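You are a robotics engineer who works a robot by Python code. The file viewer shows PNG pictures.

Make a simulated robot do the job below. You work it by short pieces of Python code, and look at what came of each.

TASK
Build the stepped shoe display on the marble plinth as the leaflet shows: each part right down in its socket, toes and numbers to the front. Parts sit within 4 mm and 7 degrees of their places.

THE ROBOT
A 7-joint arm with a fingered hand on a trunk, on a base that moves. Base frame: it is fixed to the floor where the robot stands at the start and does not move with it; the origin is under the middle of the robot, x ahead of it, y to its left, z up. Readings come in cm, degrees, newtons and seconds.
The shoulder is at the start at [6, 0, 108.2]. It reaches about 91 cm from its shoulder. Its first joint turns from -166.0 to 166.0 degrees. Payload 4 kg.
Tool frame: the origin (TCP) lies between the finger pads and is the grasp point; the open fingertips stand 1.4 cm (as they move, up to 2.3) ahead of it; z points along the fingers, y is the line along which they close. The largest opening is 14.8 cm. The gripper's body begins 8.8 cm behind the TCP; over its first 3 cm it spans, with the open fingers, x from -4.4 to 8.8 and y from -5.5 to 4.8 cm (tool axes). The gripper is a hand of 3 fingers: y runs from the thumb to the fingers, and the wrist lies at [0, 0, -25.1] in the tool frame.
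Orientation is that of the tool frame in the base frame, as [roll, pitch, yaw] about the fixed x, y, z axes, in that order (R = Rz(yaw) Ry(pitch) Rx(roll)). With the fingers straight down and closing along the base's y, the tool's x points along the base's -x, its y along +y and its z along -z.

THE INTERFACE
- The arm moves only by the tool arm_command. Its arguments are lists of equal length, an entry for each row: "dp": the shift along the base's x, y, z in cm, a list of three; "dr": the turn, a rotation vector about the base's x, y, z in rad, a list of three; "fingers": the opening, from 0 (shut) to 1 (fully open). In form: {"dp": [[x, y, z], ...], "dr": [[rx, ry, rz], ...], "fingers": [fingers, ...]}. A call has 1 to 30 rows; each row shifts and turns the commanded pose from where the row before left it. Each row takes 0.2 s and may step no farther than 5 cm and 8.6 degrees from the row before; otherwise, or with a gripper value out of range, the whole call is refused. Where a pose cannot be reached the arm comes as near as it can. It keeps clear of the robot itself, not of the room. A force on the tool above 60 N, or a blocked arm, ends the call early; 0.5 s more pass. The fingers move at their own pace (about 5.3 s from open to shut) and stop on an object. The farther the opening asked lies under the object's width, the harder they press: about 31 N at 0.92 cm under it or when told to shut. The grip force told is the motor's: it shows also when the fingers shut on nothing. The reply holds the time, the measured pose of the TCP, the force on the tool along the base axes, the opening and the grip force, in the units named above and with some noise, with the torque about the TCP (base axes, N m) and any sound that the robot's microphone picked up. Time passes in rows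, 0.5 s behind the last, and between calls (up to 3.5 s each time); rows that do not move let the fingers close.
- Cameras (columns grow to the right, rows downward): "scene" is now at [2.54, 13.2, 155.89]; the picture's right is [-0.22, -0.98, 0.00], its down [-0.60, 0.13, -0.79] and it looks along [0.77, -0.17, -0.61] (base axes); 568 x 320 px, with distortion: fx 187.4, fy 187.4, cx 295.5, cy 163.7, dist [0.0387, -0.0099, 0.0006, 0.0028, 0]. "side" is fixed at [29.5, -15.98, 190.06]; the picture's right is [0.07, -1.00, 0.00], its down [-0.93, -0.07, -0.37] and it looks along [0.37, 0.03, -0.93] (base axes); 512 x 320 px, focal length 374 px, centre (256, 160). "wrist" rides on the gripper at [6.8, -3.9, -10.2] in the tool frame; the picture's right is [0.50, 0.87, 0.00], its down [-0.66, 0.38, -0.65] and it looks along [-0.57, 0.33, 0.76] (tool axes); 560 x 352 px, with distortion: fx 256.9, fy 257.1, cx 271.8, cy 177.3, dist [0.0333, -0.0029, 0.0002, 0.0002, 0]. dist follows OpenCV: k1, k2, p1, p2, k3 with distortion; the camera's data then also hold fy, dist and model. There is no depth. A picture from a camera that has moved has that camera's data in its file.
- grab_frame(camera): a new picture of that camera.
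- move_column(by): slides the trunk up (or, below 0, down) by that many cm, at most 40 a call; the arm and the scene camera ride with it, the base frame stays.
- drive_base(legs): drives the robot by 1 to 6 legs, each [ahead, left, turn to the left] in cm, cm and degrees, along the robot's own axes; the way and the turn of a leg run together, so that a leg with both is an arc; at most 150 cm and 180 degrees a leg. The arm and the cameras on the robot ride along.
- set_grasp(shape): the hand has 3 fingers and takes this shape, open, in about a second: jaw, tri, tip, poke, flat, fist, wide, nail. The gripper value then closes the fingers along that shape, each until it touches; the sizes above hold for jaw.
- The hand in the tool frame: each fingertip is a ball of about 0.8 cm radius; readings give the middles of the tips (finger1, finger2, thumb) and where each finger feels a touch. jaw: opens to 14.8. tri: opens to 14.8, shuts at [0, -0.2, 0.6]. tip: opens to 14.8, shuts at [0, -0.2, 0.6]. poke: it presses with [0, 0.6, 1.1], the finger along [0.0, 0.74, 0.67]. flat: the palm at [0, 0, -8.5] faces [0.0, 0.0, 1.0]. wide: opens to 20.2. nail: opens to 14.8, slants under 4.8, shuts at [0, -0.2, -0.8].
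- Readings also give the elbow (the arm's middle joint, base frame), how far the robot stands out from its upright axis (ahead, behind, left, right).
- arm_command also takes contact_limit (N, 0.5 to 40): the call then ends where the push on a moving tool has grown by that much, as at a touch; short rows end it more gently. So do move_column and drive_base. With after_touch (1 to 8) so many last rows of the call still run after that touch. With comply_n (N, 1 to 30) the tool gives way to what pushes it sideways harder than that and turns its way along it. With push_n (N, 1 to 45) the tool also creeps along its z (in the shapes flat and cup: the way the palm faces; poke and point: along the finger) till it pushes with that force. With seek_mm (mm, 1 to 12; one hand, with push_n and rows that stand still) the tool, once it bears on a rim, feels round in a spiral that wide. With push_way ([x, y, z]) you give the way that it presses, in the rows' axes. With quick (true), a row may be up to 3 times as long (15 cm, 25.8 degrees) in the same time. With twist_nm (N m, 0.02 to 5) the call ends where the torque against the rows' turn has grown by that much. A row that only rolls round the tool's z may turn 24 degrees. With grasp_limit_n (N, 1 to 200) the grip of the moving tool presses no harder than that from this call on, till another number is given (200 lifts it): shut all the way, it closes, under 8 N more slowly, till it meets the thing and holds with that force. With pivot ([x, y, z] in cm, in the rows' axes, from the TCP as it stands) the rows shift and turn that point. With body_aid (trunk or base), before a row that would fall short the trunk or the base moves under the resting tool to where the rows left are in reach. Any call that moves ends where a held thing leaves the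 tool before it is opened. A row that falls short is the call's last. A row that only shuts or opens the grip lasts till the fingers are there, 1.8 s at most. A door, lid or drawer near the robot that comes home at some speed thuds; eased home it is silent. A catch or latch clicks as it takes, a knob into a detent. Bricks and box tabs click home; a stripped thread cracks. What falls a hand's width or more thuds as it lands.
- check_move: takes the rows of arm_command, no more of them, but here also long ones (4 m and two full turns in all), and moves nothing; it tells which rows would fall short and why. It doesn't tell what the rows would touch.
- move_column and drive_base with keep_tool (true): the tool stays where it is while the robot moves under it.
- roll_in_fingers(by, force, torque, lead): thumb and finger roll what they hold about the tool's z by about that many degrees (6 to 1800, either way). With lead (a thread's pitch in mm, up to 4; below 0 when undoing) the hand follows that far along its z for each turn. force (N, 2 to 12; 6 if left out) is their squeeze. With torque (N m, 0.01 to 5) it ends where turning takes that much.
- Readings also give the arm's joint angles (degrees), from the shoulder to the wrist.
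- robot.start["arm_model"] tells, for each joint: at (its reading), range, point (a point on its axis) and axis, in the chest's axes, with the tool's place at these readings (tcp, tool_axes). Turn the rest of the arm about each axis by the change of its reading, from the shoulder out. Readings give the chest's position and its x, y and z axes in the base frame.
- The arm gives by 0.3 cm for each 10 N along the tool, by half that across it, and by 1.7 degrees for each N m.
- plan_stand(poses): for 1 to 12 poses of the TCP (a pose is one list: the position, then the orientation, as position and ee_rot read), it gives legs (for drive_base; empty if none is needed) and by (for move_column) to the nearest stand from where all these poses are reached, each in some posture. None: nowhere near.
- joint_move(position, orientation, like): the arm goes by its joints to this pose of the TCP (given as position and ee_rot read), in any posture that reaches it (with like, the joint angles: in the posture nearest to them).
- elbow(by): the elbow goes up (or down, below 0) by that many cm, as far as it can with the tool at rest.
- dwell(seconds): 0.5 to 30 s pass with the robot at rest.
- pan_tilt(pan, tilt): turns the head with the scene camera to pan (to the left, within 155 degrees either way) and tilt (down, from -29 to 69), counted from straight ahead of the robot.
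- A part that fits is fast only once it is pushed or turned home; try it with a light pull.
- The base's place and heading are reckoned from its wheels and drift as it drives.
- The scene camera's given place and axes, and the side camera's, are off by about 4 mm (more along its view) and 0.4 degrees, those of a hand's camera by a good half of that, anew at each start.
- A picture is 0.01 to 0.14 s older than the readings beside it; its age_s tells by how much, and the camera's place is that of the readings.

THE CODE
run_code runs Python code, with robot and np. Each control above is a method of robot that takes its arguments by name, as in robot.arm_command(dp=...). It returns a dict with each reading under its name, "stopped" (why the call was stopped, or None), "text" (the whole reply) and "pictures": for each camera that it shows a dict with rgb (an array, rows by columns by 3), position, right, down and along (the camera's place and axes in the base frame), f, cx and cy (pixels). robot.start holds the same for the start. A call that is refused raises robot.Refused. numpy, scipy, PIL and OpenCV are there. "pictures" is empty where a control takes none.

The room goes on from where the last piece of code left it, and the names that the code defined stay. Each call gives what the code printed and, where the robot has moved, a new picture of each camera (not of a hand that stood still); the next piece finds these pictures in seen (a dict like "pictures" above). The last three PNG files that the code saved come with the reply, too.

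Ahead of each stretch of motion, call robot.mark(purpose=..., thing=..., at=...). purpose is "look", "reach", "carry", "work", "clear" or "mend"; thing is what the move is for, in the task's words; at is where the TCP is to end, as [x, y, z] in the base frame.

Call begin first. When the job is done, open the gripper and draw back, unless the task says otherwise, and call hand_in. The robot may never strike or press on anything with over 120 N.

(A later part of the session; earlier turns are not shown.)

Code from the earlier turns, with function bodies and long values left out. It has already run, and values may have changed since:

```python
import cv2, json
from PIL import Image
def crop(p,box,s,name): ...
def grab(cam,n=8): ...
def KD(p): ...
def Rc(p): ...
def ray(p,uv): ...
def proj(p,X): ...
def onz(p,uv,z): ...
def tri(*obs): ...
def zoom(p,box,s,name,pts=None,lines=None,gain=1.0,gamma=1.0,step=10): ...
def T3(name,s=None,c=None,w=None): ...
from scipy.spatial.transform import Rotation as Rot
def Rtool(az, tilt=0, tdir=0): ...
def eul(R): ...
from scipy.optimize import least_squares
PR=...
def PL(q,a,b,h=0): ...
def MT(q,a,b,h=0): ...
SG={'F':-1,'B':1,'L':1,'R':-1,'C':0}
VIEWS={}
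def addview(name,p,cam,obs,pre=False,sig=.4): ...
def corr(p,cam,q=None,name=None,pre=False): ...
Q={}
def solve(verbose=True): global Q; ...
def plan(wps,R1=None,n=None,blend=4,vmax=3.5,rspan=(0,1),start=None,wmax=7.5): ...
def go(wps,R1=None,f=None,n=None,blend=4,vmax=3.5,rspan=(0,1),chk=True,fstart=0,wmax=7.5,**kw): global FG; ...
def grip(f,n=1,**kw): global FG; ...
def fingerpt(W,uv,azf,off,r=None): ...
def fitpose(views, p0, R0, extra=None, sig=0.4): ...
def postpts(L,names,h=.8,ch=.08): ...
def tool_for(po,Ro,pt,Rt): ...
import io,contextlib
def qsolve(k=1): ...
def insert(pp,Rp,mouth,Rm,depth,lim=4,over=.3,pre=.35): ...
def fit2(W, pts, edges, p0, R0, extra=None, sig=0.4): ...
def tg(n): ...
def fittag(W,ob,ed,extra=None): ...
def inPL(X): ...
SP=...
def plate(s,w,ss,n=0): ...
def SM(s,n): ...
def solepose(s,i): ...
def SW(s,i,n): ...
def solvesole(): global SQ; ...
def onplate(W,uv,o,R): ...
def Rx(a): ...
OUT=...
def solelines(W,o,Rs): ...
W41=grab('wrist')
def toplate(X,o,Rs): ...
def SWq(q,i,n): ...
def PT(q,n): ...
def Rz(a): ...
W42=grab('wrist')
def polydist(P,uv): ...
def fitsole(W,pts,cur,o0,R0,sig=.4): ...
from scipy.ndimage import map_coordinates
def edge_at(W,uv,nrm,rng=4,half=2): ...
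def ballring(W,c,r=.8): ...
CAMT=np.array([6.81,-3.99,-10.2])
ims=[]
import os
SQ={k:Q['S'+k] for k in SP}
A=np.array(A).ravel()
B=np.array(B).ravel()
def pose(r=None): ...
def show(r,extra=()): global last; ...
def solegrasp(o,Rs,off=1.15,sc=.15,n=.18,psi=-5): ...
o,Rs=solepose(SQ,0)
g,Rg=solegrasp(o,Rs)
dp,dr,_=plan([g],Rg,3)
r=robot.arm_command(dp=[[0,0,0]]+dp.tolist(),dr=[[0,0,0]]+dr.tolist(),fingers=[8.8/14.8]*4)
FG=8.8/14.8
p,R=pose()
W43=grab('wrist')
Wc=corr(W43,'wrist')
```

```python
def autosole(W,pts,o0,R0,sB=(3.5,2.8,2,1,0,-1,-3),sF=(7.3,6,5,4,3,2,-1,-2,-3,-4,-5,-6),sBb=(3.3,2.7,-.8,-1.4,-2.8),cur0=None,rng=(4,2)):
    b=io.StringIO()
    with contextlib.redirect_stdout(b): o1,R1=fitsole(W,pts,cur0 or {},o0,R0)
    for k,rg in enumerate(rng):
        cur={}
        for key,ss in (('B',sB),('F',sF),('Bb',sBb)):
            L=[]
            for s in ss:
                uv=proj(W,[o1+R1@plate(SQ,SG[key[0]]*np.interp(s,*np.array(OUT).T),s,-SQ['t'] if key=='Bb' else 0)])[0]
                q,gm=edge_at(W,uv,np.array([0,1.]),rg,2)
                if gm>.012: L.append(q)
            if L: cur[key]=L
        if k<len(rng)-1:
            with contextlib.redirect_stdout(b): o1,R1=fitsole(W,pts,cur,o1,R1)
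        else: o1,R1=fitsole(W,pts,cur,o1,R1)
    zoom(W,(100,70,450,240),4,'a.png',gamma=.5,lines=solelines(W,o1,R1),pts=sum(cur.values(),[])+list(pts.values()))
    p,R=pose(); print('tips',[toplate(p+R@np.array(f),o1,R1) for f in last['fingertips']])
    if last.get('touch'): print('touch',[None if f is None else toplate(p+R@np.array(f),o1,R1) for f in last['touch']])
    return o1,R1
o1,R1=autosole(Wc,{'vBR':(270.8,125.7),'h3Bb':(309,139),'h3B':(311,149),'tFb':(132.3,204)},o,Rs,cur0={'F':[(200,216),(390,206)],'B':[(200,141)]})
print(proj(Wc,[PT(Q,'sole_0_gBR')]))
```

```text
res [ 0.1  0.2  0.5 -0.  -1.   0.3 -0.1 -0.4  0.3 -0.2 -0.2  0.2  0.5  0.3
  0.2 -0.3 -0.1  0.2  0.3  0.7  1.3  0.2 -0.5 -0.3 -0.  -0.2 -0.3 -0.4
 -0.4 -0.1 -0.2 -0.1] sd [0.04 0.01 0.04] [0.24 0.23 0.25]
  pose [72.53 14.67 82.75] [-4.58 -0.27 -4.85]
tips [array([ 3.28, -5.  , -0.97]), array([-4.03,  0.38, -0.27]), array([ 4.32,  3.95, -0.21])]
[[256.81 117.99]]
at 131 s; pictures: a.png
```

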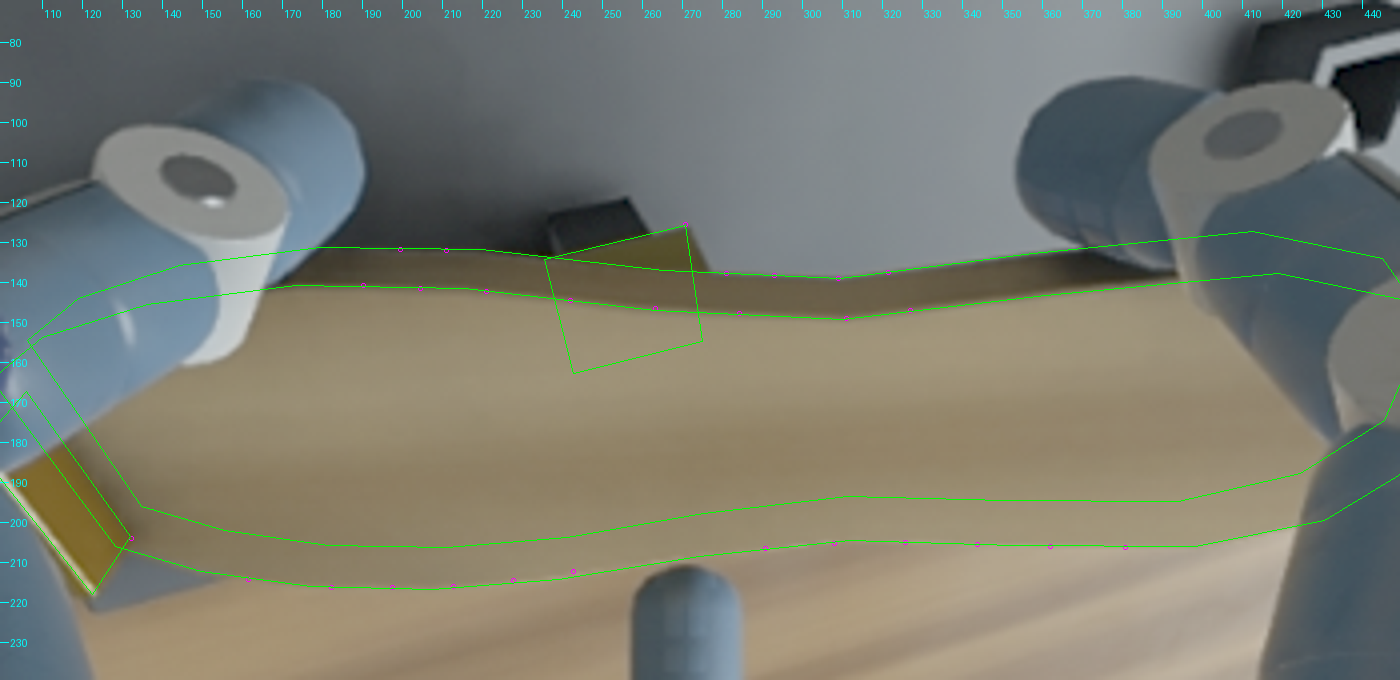

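```python
g,Rg=solegrasp(o1,R1,n=.17); print(g-pose()[0])
go([g],Rg,n=3,f=7.9/14.8)
W44=grab('wrist'); r44=last; Wc=corr(W44,'wrist')
p,R=pose(); print([toplate(p+R@np.array(f),o1,R1) for f in last['fingertips']],toplate(p,o1,R1))
def track(Wa,Wb,uv,guess,h=7,sr=9):
    a=((Wa['rgb']/255.)**.6).astype(np.float32); b=((Wb['rgb']/255.)**.6).astype(np.float32)
    T=cv2.getRectSubPix(a,(2*h+1,2*h+1),tuple(map(float,uv))); I=cv2.getRectSubPix(b,(2*(h+sr)+1,)*2,tuple(map(float,guess)))
    T=cv2.resize(T,None,fx=5,fy=5,interpolation=cv2.INTER_CUBIC); I=cv2.resize(I,None,fx=5,fy=5,interpolation=cv2.INTER_CUBIC)
    m=cv2.matchTemplate(I,T,cv2.TM_CCOEFF_NORMED); _,mx,_,l=cv2.minMaxLoc(m)
    return tuple(np.array(guess)+np.array(l)/5-sr)
P43={'vBR':(270.8,125.7),'h3Bb':(309,139),'h3B':(311,149),'tFb':(132.3,204)}
P44={n:track(W43,W44,uv,proj(Wc,[o1+R1@SM(SQ,n)])[0],h=7 if n[0]!='h' else 12,sr=5) for n,uv in P43.items()}; print(P44)
o2,R2=autosole(Wc,P44,o1,R1,cur0={'F':[proj(Wc,[o1+R1@SM(SQ,'h2F')])[0]]})
```

```text
[-0.02  0.42 -0.05]
{'t': 132.4, 'position': [73.87, 15.17, 86.54], 'ee_rot': [160.8, -13.1, -37.8], 'force': [-0.2, -0.7, -0.7], 'torque': [-0.02, 0.01, 0.0], 'finger_gap': 7.68, 'grasp_force': 0.1, 'fingertips': [[3.96, 2.32, 0.63], [-4.02, 2.36, 0.54], [-0.01, -4.66, 0.51]], 'joint angles': [-54.5, 62.6, -50.0, 93.9, 29.0, 51.0, 129.5]} best [73.72 15.19 86.62]
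[array([ 3.07, -3.97, -0.29]), array([-3.49,  0.59, -0.19]), array([ 3.83,  4.03, -0.19])] [1.16 0.21 0.34]
{'vBR': (np.float64(274.8404469830722), np.float64(125.74433217077438)), 'h3Bb': (np.float64(318.5982803143986), np.float64(137.91305400924168)), 'h3B': (np.float64(320.76392989294976), np.float64(147.90922114650397)), 'tFb': (np.float64(129.19646654695035), np.float64(203.26334983922123))}
res [ 0.   0.2 -0.1  0.2 -0.2 -0.2 -0.1 -0.4  0.3  0.1  0.  -0.4  0.5  0.5
  0.6 -2.  -0.1  0.2  0.3  0.5  0.9  0.5  0.4 -0.2 -0.3 -0.6 -0.5 -0.4
 -0.3 -0.4 -0.3 -0. ] sd [0.04 0.01 0.04] [0.28 0.22 0.27]
  pose [72.51 14.69 82.91] [-5.69 -0.63 -6.38]
tips [array([ 3.21, -3.89, -0.53]), array([-3.46,  0.48, -0.37]), array([ 3.76,  4.12, -0.27])]
at 132 s; pictures: scene, wrist, side, a.png
```

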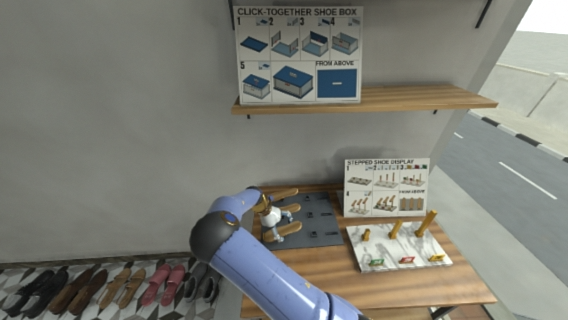

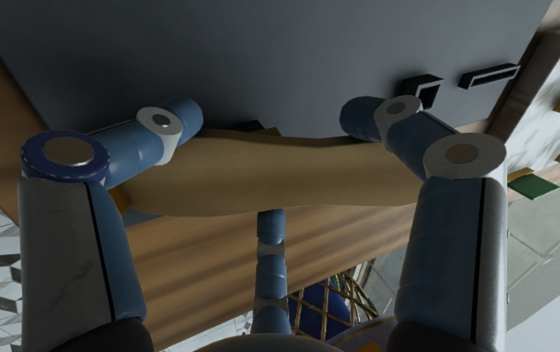

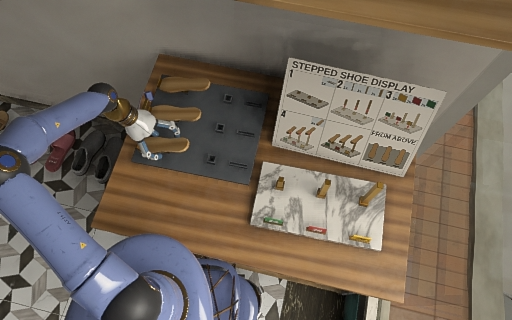

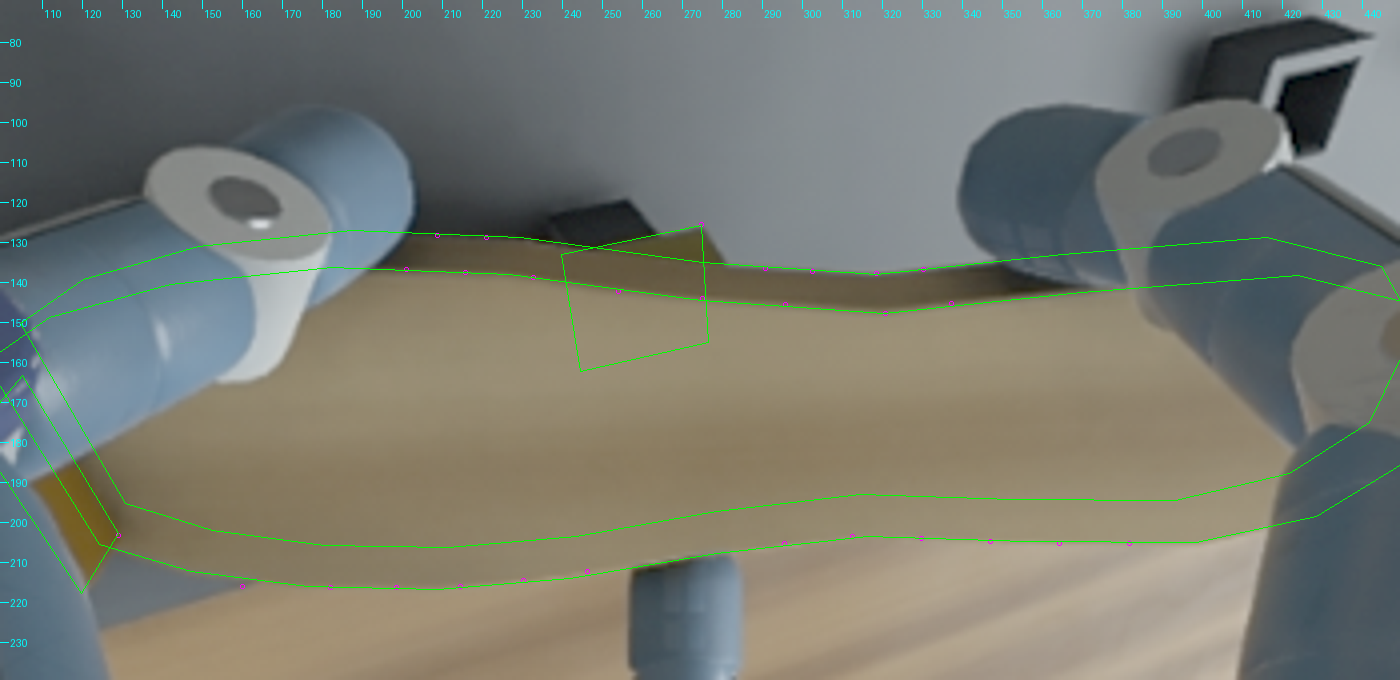

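```python
robot.mark(purpose='reach',thing='first shoe sole',at=g.tolist())
grip(0,n=1,grasp_limit_n=7)
W45=grab('wrist'); r45=last; Wc=corr(W45,'wrist')
def retrack(Wa,Pa,Wb,sr=8): return {n:track(Wa,Wb,uv,uv,h=7 if n[0]!='h' else 12,sr=sr) for n,uv in Pa.items()}
P45=retrack(W44,{k:P44[k] for k in ('vBR','tFb')},W45); print(P45)
zoom(W45,(100,70,450,240),4,'a.png',gamma=.5,lines=solelines(Wc,o2,R2))
```

```text
{'t': 136.9, 'position': [73.97, 15.11, 86.57], 'ee_rot': [160.9, -13.3, -37.8], 'force': [1.9, -1.3, 0.1], 'mean force': [3.2, -0.31, 0.22], 'torque': [0.01, -0.08, 0.04], 'finger_gap': 2.43, 'grasp_force': 6.7, 'fingertips': [[0.54, 0.28, 0.59], [-4.81, 2.93, 0.61], [-0.01, -0.89, 0.62]], 'touch': [None, [-4.37, 2.56, 0.65], [-0.18, -0.57, 0.59]], 'joint angles': [-54.4, 62.6, -50.0, 93.9, 29.0, 50.8, 129.5]} best [73.88 15.06 86.55]
{'vBR': (np.float64(282.8404469830722), np.float64(132.5443321707744)), 'tFb': (np.float64(137.19646654695035), np.float64(197.46334983922122))}
at 137 s; pictures: scene, wrist, side, a.png
```

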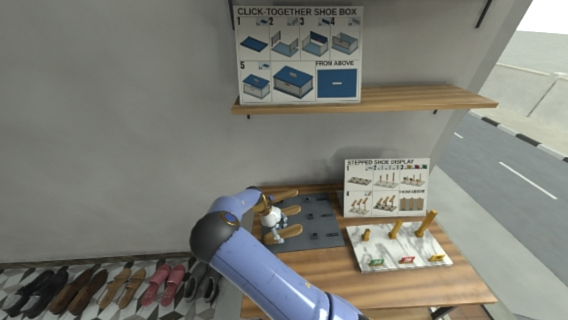

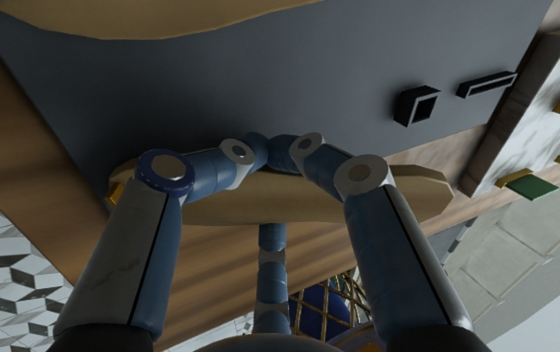

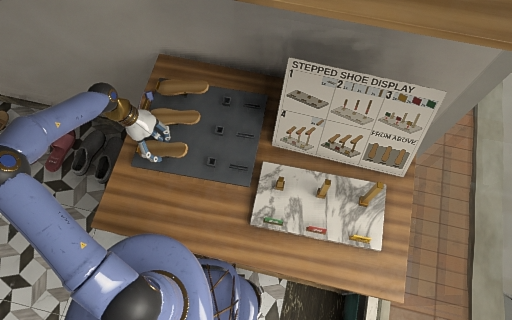

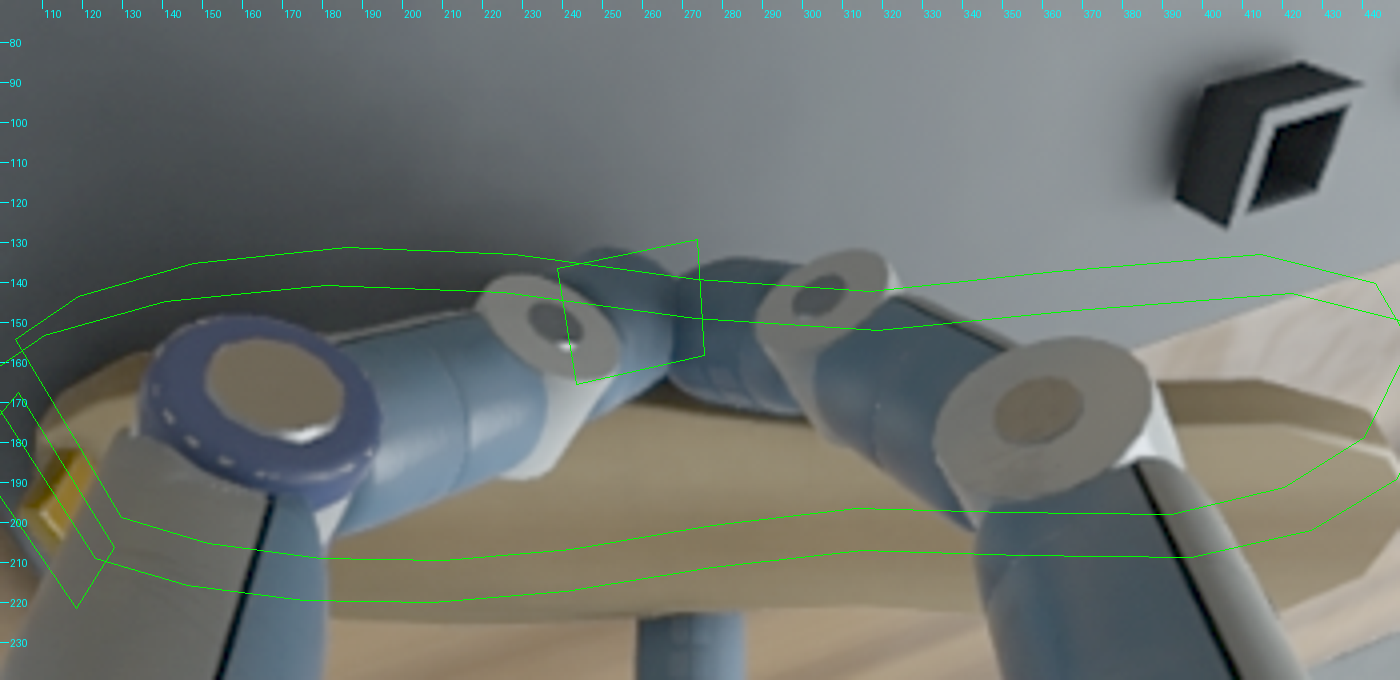

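```python
p,R=pose()
robot.mark(purpose='mend',thing='first shoe sole',at=p.tolist())
grip(11.5/14.8,n=1)
if last['finger_gap']<10.5: grip(11.5/14.8,n=3)
W46=grab('wrist');S46=grab('side');C46=grab('scene'); r46=last; Wc=corr(W46,'wrist')
zoom(W46,(100,90,450,260),4,'a.png',gamma=.5)
Sc=corr(S46,'side')
zoom(S46,(120,60,280,195),8,'b.png',gamma=.7,lines=[proj(Sc,[PT(Q,'mat_'+k) for k in ('FL','FR','BR','BL','FL')])])
```

```text
{'t': 138.0, 'position': [73.89, 15.3, 86.72], 'ee_rot': [160.9, -13.1, -37.9], 'force': [0.0, -0.2, -0.1], 'mean force': [0.64, -0.75, -0.43], 'torque': [0.01, 0.04, 0.0], 'finger_gap': 11.37, 'grasp_force': 0.2, 'fingertips': [[5.68, 3.35, 0.6], [-5.73, 3.27, 0.55], [0.0, -6.65, 0.62]], 'joint angles': [-54.5, 62.6, -50.0, 93.8, 29.0, 51.1, 129.6]} best [73.71 15.24 86.62]
at 138 s; pictures: scene, wrist, side, a.png, b.png
```

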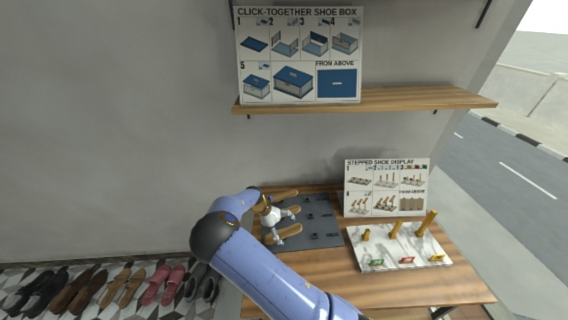

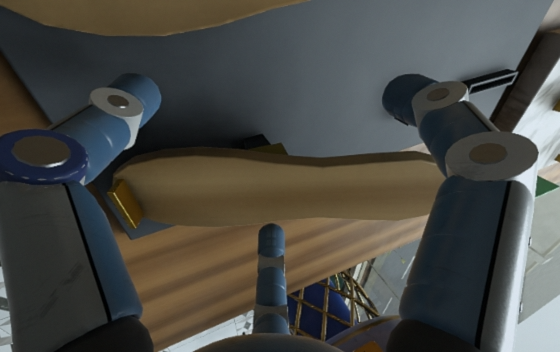

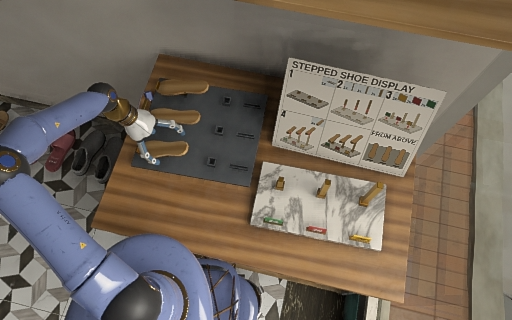

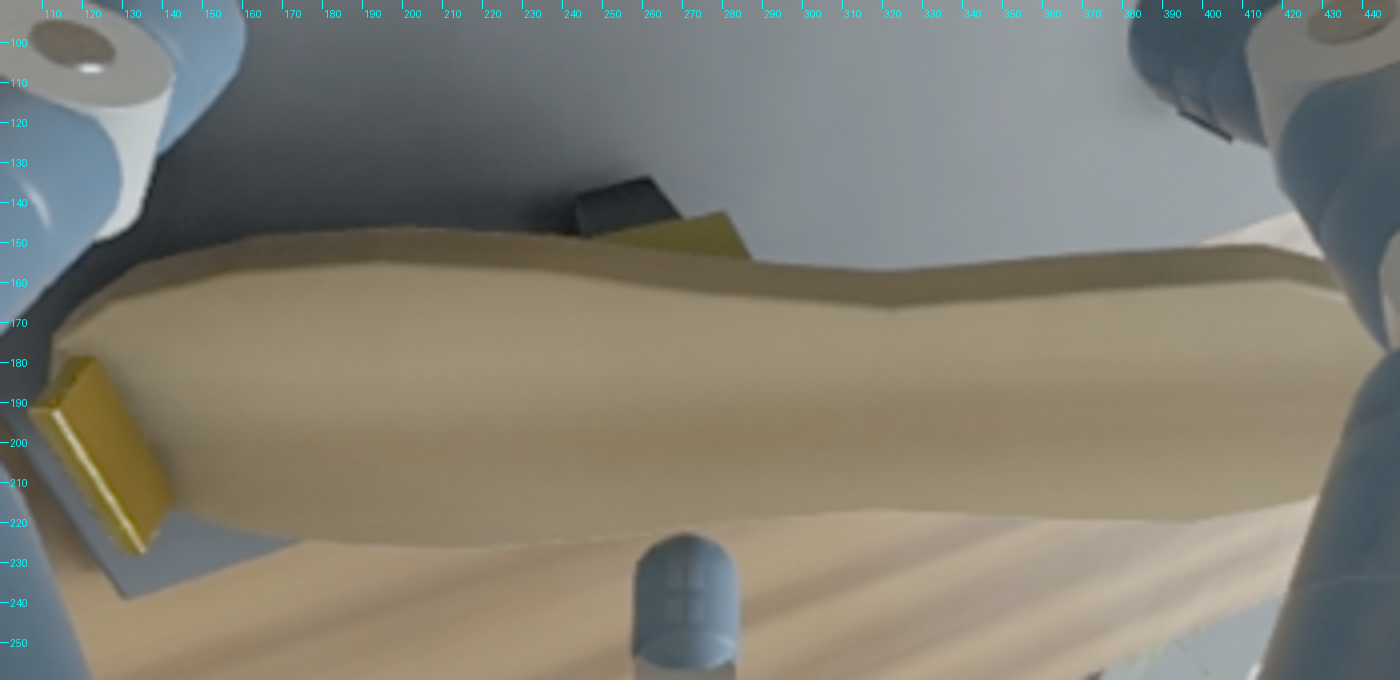

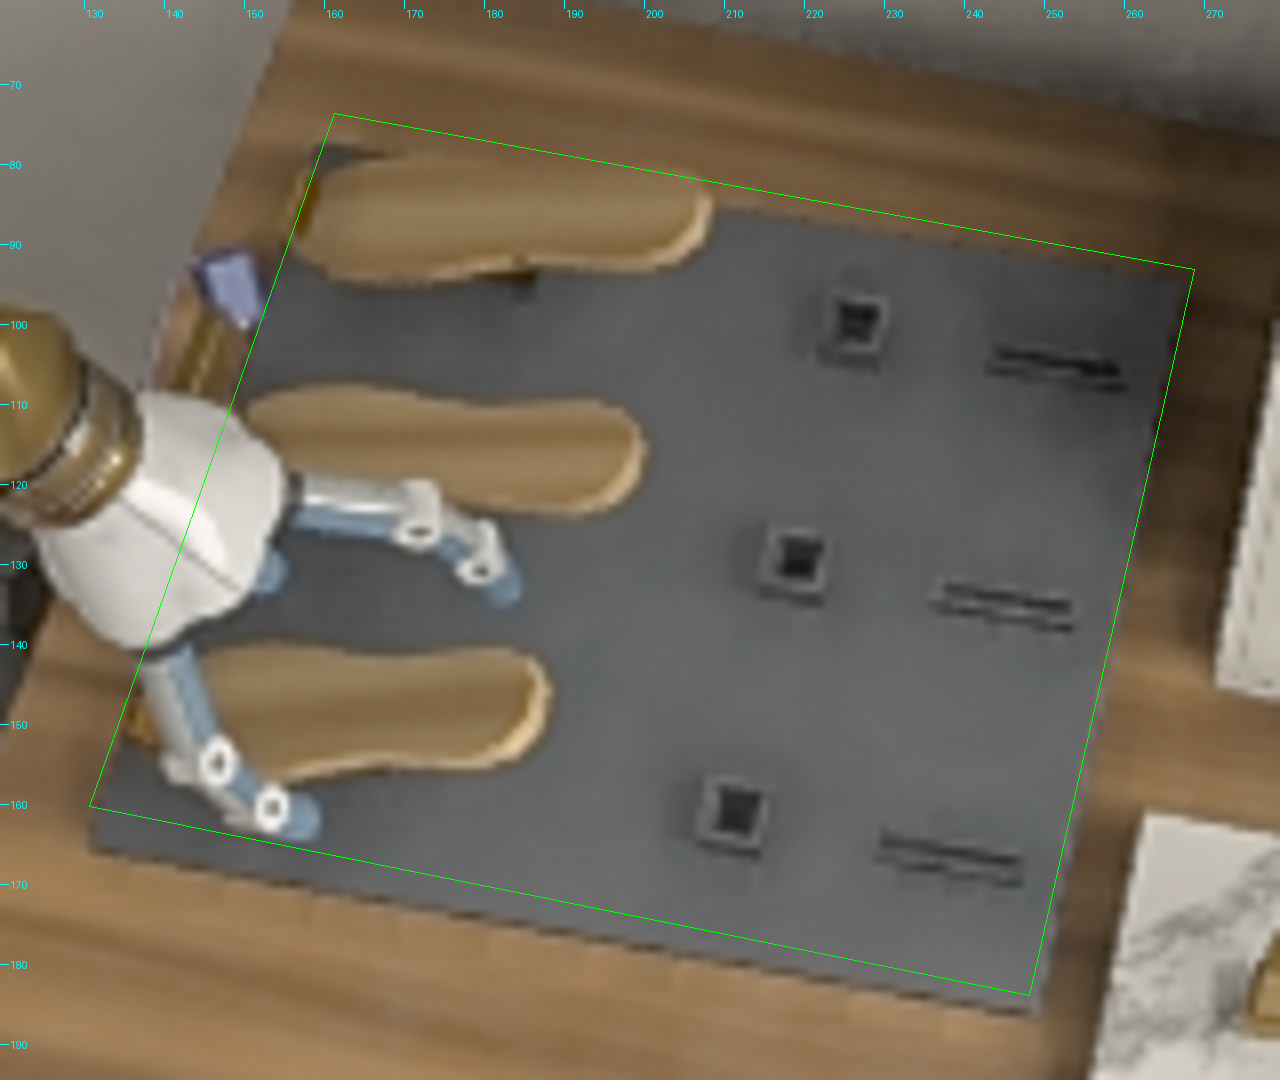

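```python
P46={'vBR':(280.5,142),'h3Bb':(321,157),'h3B':(322.5,166.7),'h2B':(420.5,159.3),'h2Bb':(413.5,150.3),'h2F':(396,219.8),'h3F':(317,216.6),'tFb':(143.5,213.5),'tBb':(122.8,178.3),'tB':(112.8,191.5),'tF':(135.3,227.8)}
o1,R1=autosole(Wc,P46,o2,R2,sB=(6,5,4,3,2,1,0,-1,-3,-4,-5,-6),sBb=(5,4,3,-1,-3,-4,-5,-6),rng=(2,2))
print([onplate(Wc,uv,o1,R1) for uv in ((272,162.3),(234,157),(194,155),(158,157.5),(128,164.5),(113,175.5))])
print('peg',onz(Wc,(262,133.2),Q['mz'])-PT(Q,'sole_0_gBR'),'matFL',onz(Wc,(130.7,239.6),Q['mz'])-PT(Q,'mat_FL'))
A=np.array([PT(Q,'mat_'+k) for k in ('FL','FR','BL')]); B=np.array([onz(Sc,uv,Q['mz']) for uv in ((130,165.4),(249,186.4),(159.4,77.6))]); print(B-A)
a=A-A.mean(0); b=B-B.mean(0); dyaw=np.degrees(np.arctan2(np.cross(a,b)[:,2].sum(),(a*b).sum())); print(dyaw)
def moved(o,R): return Rz(dyaw)@(o-A.mean(0))+B.mean(0),Rz(dyaw)@R
SOLE=[moved(*solepose(SQ,i)) for i in range(3)]; print([s[0] for s in SOLE])
```

```text
res [-0.2 -0.  -0.2 -0.1  0.   0.1 -0.6  0.9 -0.2 -0.1  1.1 -0.1  1.4  0.3
 -0.1 -0.4  0.4 -0.4 -0.3  0.5 -0.2 -0.3  0.3  0.4 -0.  -0.2 -0.1 -0.5
  0.1  0.3  0.2  0.   0.5  0.5 -1.9  0.4  0.2  0.8  0.4 -0.1  0.1  0.
 -0.1 -0.1 -0.6 -0.1  0.2 -0.2 -0.4 -0.3 -0.4 -0.3 -0.1 -0.2] sd [0.02 0.01 0.01] [0.16 0.16 0.15]
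  pose [71.16 14.5  82.83] [-7.12 -0.23 -6.29]
tips [array([ 5.32, -5.48, -0.46]), array([-4.11,  0.93, -0.19]), array([6.18, 5.97, 0.04])]
[array([0.4 , 2.32]), array([2.33, 2.71]), array([4.38, 2.9 ]), array([6.32, 2.79]), array([8.1 , 2.38]), array([9.28, 1.65])]
peg [-1.37 -0.09  0.  ] matFL [-1.56 -0.09  0.  ]
[[-1.69 -0.1  -0.  ]
 [-0.75 -0.29  0.  ]
 [-1.63  0.42  0.  ]]
1.252271003132646
[array([71.25, 14.57, 82.82]), array([82.12, 13.31, 82.82]), array([93.02, 12.04, 82.82])]
at 138 s; pictures: a.png
```

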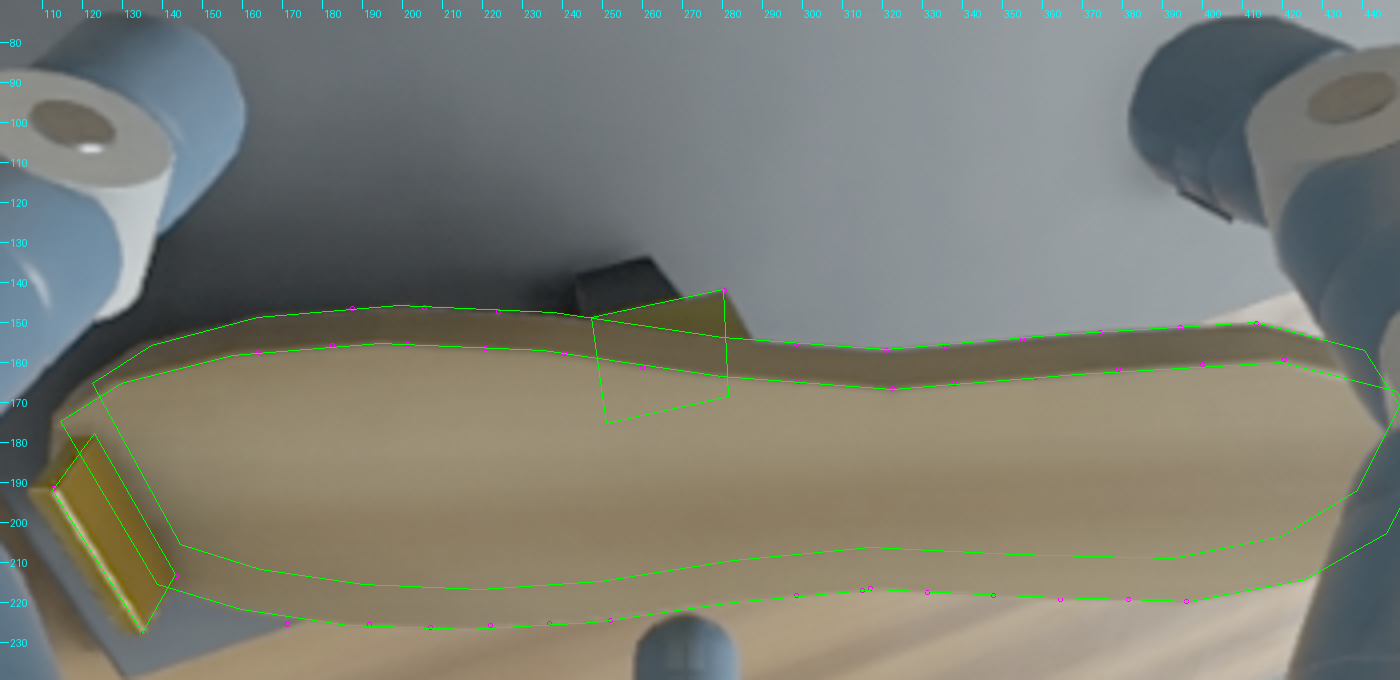

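```python
OUT=[(-9.18,.8),(-8.41,1.75),(-6.92,2.24),(-4.5,2.12),(-2.21,1.95),(0.2,2.28),(2.3,2.71),(4.37,2.9),(6.33,2.78),(8.08,2.37),(9.25,1.66)]
def solegrasp(o,Rs,off=1.2,sc=.3,n=.15,psi=-5):
    return o+Rs@plate(SQ,off,sc,n),Rs@Rx(-SQ['al'])@Rz(psi)@Rtool(0)
g,Rg=solegrasp(o1,R1); p,R=pose(); h=g-3.0*Rg[:,2]
robot.mark(purpose='mend',thing='first shoe sole',at=g.tolist())
def run_poses(Ps,Rs_,fs,chk=True,**kw):
    global FG
    p,R=pose(); dp=np.diff(np.vstack([p,Ps]),axis=0); RR=[R]+list(Rs_)
    dr=np.array([Rot.from_matrix(b@a.T).as_rotvec() for a,b in zip(RR[:-1],RR[1:])])
    if chk:
        t=robot.check_move(dp=dp.tolist(),dr=dr.tolist(),fingers=list(fs))['text']
        if not t.startswith('every row'): raise RuntimeError(t)
    r=robot.arm_command(dp=dp.tolist(),dr=dr.tolist(),fingers=list(fs),**kw); FG=fs[-1]; show(r); return r
rv=Rot.from_matrix(Rg@R.T).as_rotvec(); up=p-3.3*R[:,2]
w=np.cumsum([0,0,0,.35,.75]+[1]*13+[.75,.35]); w/=w[-1]
l=np.array([.2,.55,.85,1]+[1]*16)
Ps=[p+(up-p)*a+(h-up)*b for a,b in zip(l,w)]
run_poses(Ps,[Rot.from_rotvec(rv*b).as_matrix()@R for b in w],[FG]*14+[10/14.8]*6)
W47=grab('wrist'); r47=last; Wc=corr(W47,'wrist')
zoom(W47,(150,0,420,270),5,'a.png',gamma=.5,lines=solelines(Wc,o1,R1))
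```

```text
{'t': 142.4, 'position': [72.73, 16.43, 89.49], 'ee_rot': [177.2, 25.5, 78.4], 'force': [0.0, -0.1, 0.7], 'torque': [0.0, -0.02, -0.01], 'finger_gap': 9.95, 'grasp_force': 0.0, 'fingertips': [[4.97, 2.89, 0.62], [-4.98, 2.86, 0.57], [-0.05, -5.78, 0.64]], 'joint angles': [-41.0, 49.3, -24.5, 94.2, -5.4, 51.7, 36.9]} best [72.7  16.3  89.42]
at 142 s; pictures: scene, wrist, side, a.png
```

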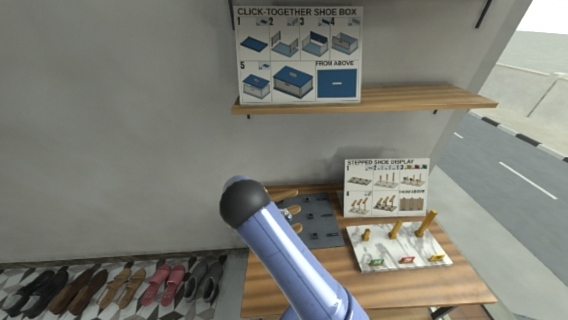

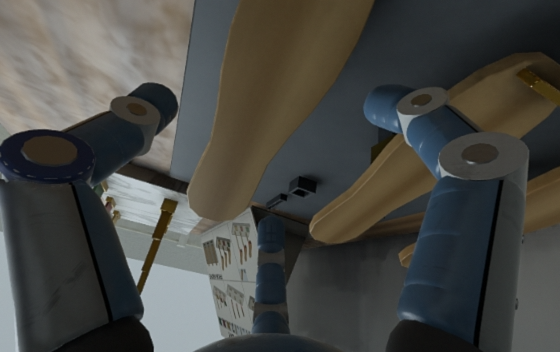

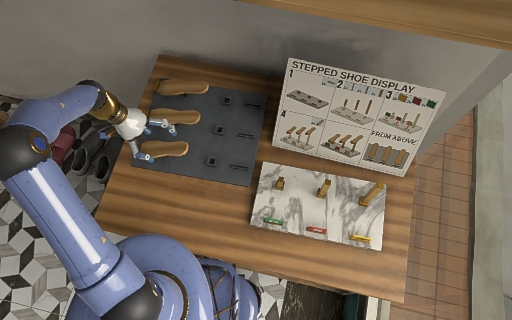

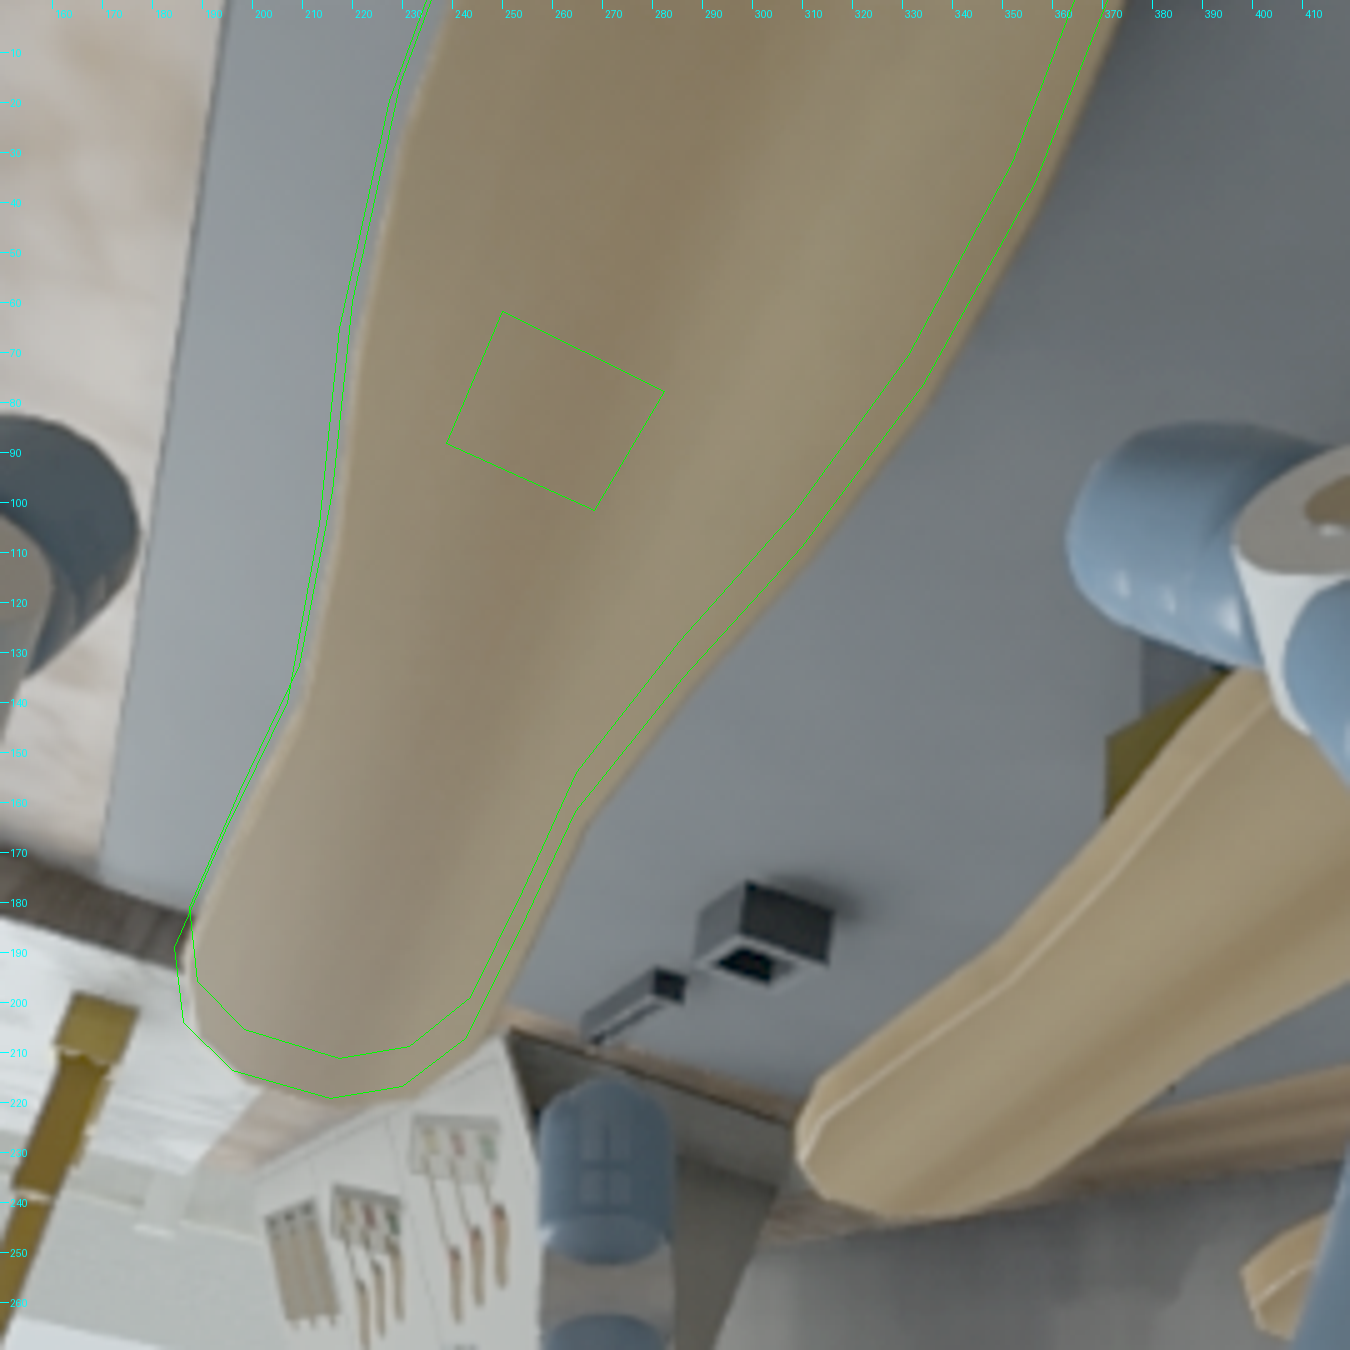

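```python
def outline_samples(step=.35):
    poly=[(w,s) for s,w in OUT[::-1]]+[(-w,s) for s,w in OUT]; out=[]
    for a,b in zip(poly[:-1],poly[1:]):
        a=np.array(a);b=np.array(b);L=np.linalg.norm(b-a); k=max(1,int((L-.3)/step))
        for t in (np.arange(k)+.5)/k: 
            x=a+(b-a)*(.15+t*(L-.3))/L; d=(b-a)/L; out.append((x,d,np.array([-d[1],d[0]])))
    return out
def woodness(W,uv):
    c=cv2.getRectSubPix(W['rgb'].astype(np.float32),(3,3),(float(uv[0]),float(uv[1]))).mean((0,1)); return (c[0]-c[2])/(c.sum()+1)
def silfit(Ws,o0,R0,rngs=(6,4,2.5,2),name='a.png',box=(150,0,420,290),extra=None,quiet=False):
    if isinstance(Ws,dict): Ws=[Ws]
    SAM=outline_samples(); o,R=o0,R0
    for rg in rngs:
        data=[]
        for W in Ws:
            M=[];U=[];N=[]
            for x,d,n in SAM:
                Xt=plate(SQ,*x,0);Xb=plate(SQ,*x,-SQ['t'])
                ut,ub,ud,un=proj(W,o+np.array([Xt,Xb,plate(SQ,*(x+.1*d)),plate(SQ,*(x+.1*n))])@R.T)
                t=(ud-ut)/np.linalg.norm(ud-ut); nn=np.array([-t[1],t[0]]); nn*=np.sign(nn@(un-ut))
                X,u=(Xt,ut) if (ub-ut)@nn<0 else (Xb,ub)
                if not(8<u[0]<552 and 6<u[1]<344): continue
                q,gm=edge_at(W,u,nn,rg,1)
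                if gm<.02 or woodness(W,q-3.5*nn)<.05 or woodness(W,q-6*nn)<.05: continue
                M.append(X);U.append(q);N.append(nn)
            data.append((W,np.array(M),np.array(U),np.array(N)))
        def res(x):
            Rr=Rot.from_rotvec(x[3:]).as_matrix()@R
            out=[((proj(W,o+x[:3]+M@Rr.T)-U)*N).sum(1)/.4 for W,M,U,N in data]
            if extra: out.append(extra(o+x[:3],Rr))
            return np.concatenate(out)
        s=least_squares(res,np.zeros(6),loss='cauchy' if rg<5 else 'soft_l1',f_scale=1.5)
        o,R=o+s.x[:3],Rot.from_rotvec(s.x[3:]).as_matrix()@R
    sd=np.sqrt(np.diag(np.linalg.inv(s.jac.T@s.jac)))
    print('n',len(s.fun),'med res %.2f'%(np.median(abs(s.fun))*.4),'pose',o,Rot.from_matrix(R).as_euler('xyz',degrees=True),'sd',sd[:3],np.degrees(sd[3:]))
    if name: zoom(Ws[0],box,4.5,name,gamma=.55,lines=[solelines(Ws[0],o,R)[k] for k in (0,2)],pts=data[0][2])
    if not quiet:
        p,Rt=pose(); print(' tips',[toplate(p+Rt@np.array(f),o,R) for f in last['fingertips']],'tcp',toplate(p,o,R))
        if last.get('touch'): print(' touch',[None if f is None else toplate(p+Rt@np.array(f),o,R) for f in last['touch']])
    return o,R
o2,R2=silfit(Wc,o1,R1,name='b.png')
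o3,R3=silfit([Wc,corr(W46,'wrist')],o1,R1,name=None)
silfit(Wc,*SOLE[1],name=None,quiet=True); print(SOLE[1][0])
```

```text
n 75 med res 0.35 pose [71.42 14.3  82.74] [-8.76 -1.07 -6.08] sd [0.07 0.05 0.03] [0.4  1.14 0.55]
 tips [array([4.45, 4.74, 2.91]), array([ 3.64, -5.17,  2.7 ]), array([-4.59,  0.42,  2.86])] tcp [ 1.19 -0.    3.44]
n 158 med res 0.25 pose [71.38 14.59 82.93] [-7.61 -1.59 -5.25] sd [0.01 0.02 0.01] [0.07 0.13 0.07]
 tips [array([4.64, 4.66, 2.47]), array([ 3.74, -5.25,  2.47]), array([-4.44,  0.42,  2.64])] tcp [ 1.34 -0.04  3.14]
n 71 med res 0.12 pose [82.62 13.19 82.82] [-0.6  -1.05 -8.08] sd [0.06 0.04 0.04] [0.31 0.39 0.23]
[82.12 13.31 82.82]
at 142 s; pictures: b.png
```

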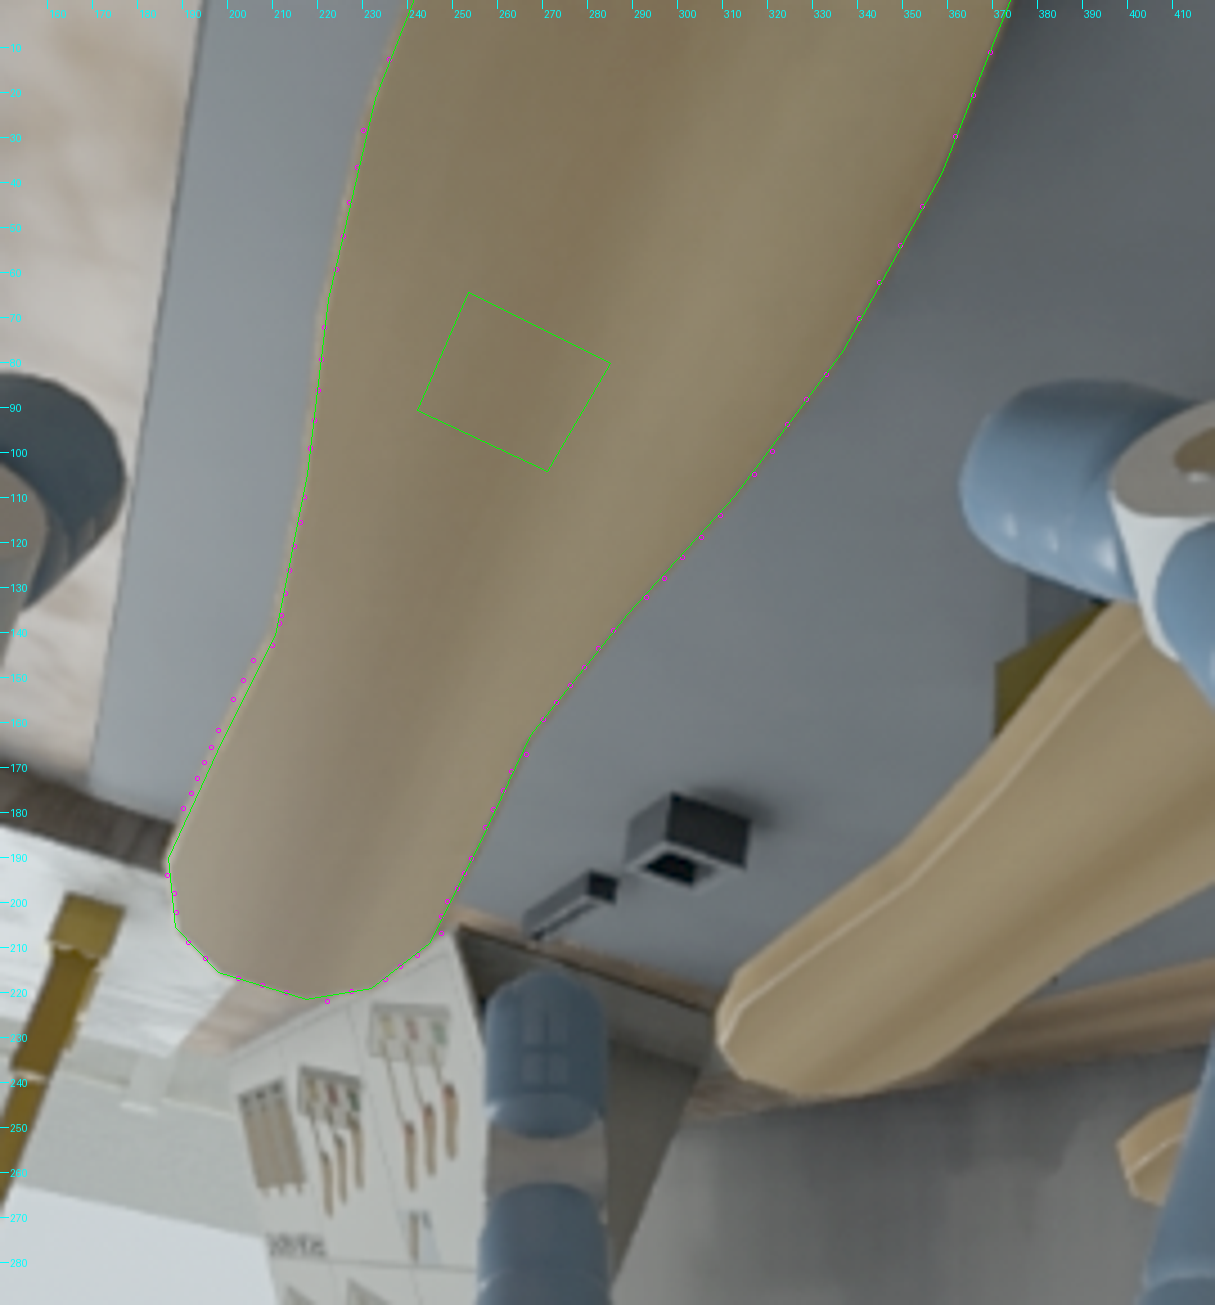

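```python
def edge_at(W,uv,nrm,rng=4,half=2,cw=4):
    if 'g' not in W: W['g']=(W['rgb']/255.)**.7
    a=W['g']; t=np.array([-nrm[1],nrm[0]]); ks=np.arange(-rng-.75,rng+.76,.25)
    prof=np.mean([[map_coordinates(a[...,c],[uv[1]+ks*nrm[1]+j*t[1],uv[0]+ks*nrm[0]+j*t[0]],order=1) for c in range(3)] for j in range(-half,half+1)],0)
    d=prof[:,6:]-prof[:,:-6]; kk=ks[3:-3]
    g=np.sqrt((cw*(d[0]-d[2]))**2+d.mean(0)**2); i=np.argmax(g); m=(abs(kk-kk[i])<=1.5); wgt=np.clip(g[m]-.6*g[i],0,None)
    return np.array(uv)+nrm*(kk[m]@wgt/(wgt.sum()+1e-12)),g[i]
o2,R2=silfit(Wc,o1,R1,name=None)
o3,R3=silfit([Wc,corr(W46,'wrist')],o1,R1,name=None)
def near(o0,R0,sp,sr):
    return lambda o,R: np.r_[(o-o0)/sp,np.degrees(Rot.from_matrix(R@R0.T).as_rotvec())/sr]
o4,R4=silfit(Wc,o1,R1,name=None,extra=near(o1,R1,np.array([.15,.15,.08]),.4))
g,Rg=solegrasp(o4,R4); print(g)
go([g],Rg,n=5,f=9.2/14.8)
W48=grab('wrist'); r48=last; Wc=corr(W48,'wrist')
o5,R5=silfit(Wc,o4,R4)
o6,R6=silfit(Wc,o4,R4,name=None,extra=near(o1,R1,np.array([.15,.15,.08]),.4))
```

```text
n 75 med res 0.25 pose [71.36 14.62 82.91] [-7.89 -0.61 -5.86] sd [0.06 0.05 0.03] [0.33 1.06 0.49]
 tips [array([4.53, 4.6 , 2.59]), array([ 3.65, -5.31,  2.53]), array([-4.54,  0.35,  2.56])] tcp [ 1.23 -0.11  3.17]
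n 158 med res 0.25 pose [71.4  14.64 82.95] [-7.56 -1.51 -5.24] sd [0.01 0.02 0.01] [0.07 0.13 0.08]
 tips [array([4.62, 4.62, 2.43]), array([ 3.71, -5.29,  2.45]), array([-4.46,  0.39,  2.6 ])] tcp [ 1.32 -0.08  3.1 ]
n 81 med res 0.25 pose [71.34 14.61 82.92] [-7.77 -0.2  -6.04] sd [0.02 0.05 0.02] [0.19 0.37 0.18]
 tips [array([4.51, 4.63, 2.62]), array([ 3.62, -5.28,  2.57]), array([-4.56,  0.37,  2.52])] tcp [ 1.2  -0.08  3.18]
[72.61 15.31 86.54]
{'t': 143.8, 'position': [72.55, 15.57, 86.4], 'ee_rot': [177.7, 26.0, 78.2], 'force': [0.0, 0.3, -0.1], 'torque': [0.0, 0.01, 0.0], 'finger_gap': 9.16, 'grasp_force': 0.1, 'fingertips': [[4.66, 2.7, 0.6], [-4.55, 2.79, 0.63], [0.0, -5.38, 0.66]], 'joint angles': [-39.8, 52.7, -23.9, 94.3, -4.9, 48.7, 37.3]} best [72.53 15.39 86.38]
n 78 med res 0.28 pose [71.34 14.43 82.8 ] [-8.08 -0.83 -5.98] sd [0.04 0.04 0.02] [0.25 0.8  0.36]
 tips [array([ 4.21,  4.95, -0.42]), array([ 3.52, -4.24, -0.51]), array([-4.23,  0.99, -0.36])] tcp [1.14 0.53 0.2 ]
n 85 med res 0.27 pose [71.31 14.43 82.81] [-7.98 -0.29 -6.23] sd [0.02 0.03 0.01] [0.15 0.33 0.16]
 tips [array([ 4.21,  4.96, -0.4 ]), array([ 3.52, -4.22, -0.47]), array([-4.24,  1.  , -0.42])] tcp [1.13 0.54 0.2 ]
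at 144 s; pictures: scene, wrist, side, a.png
```

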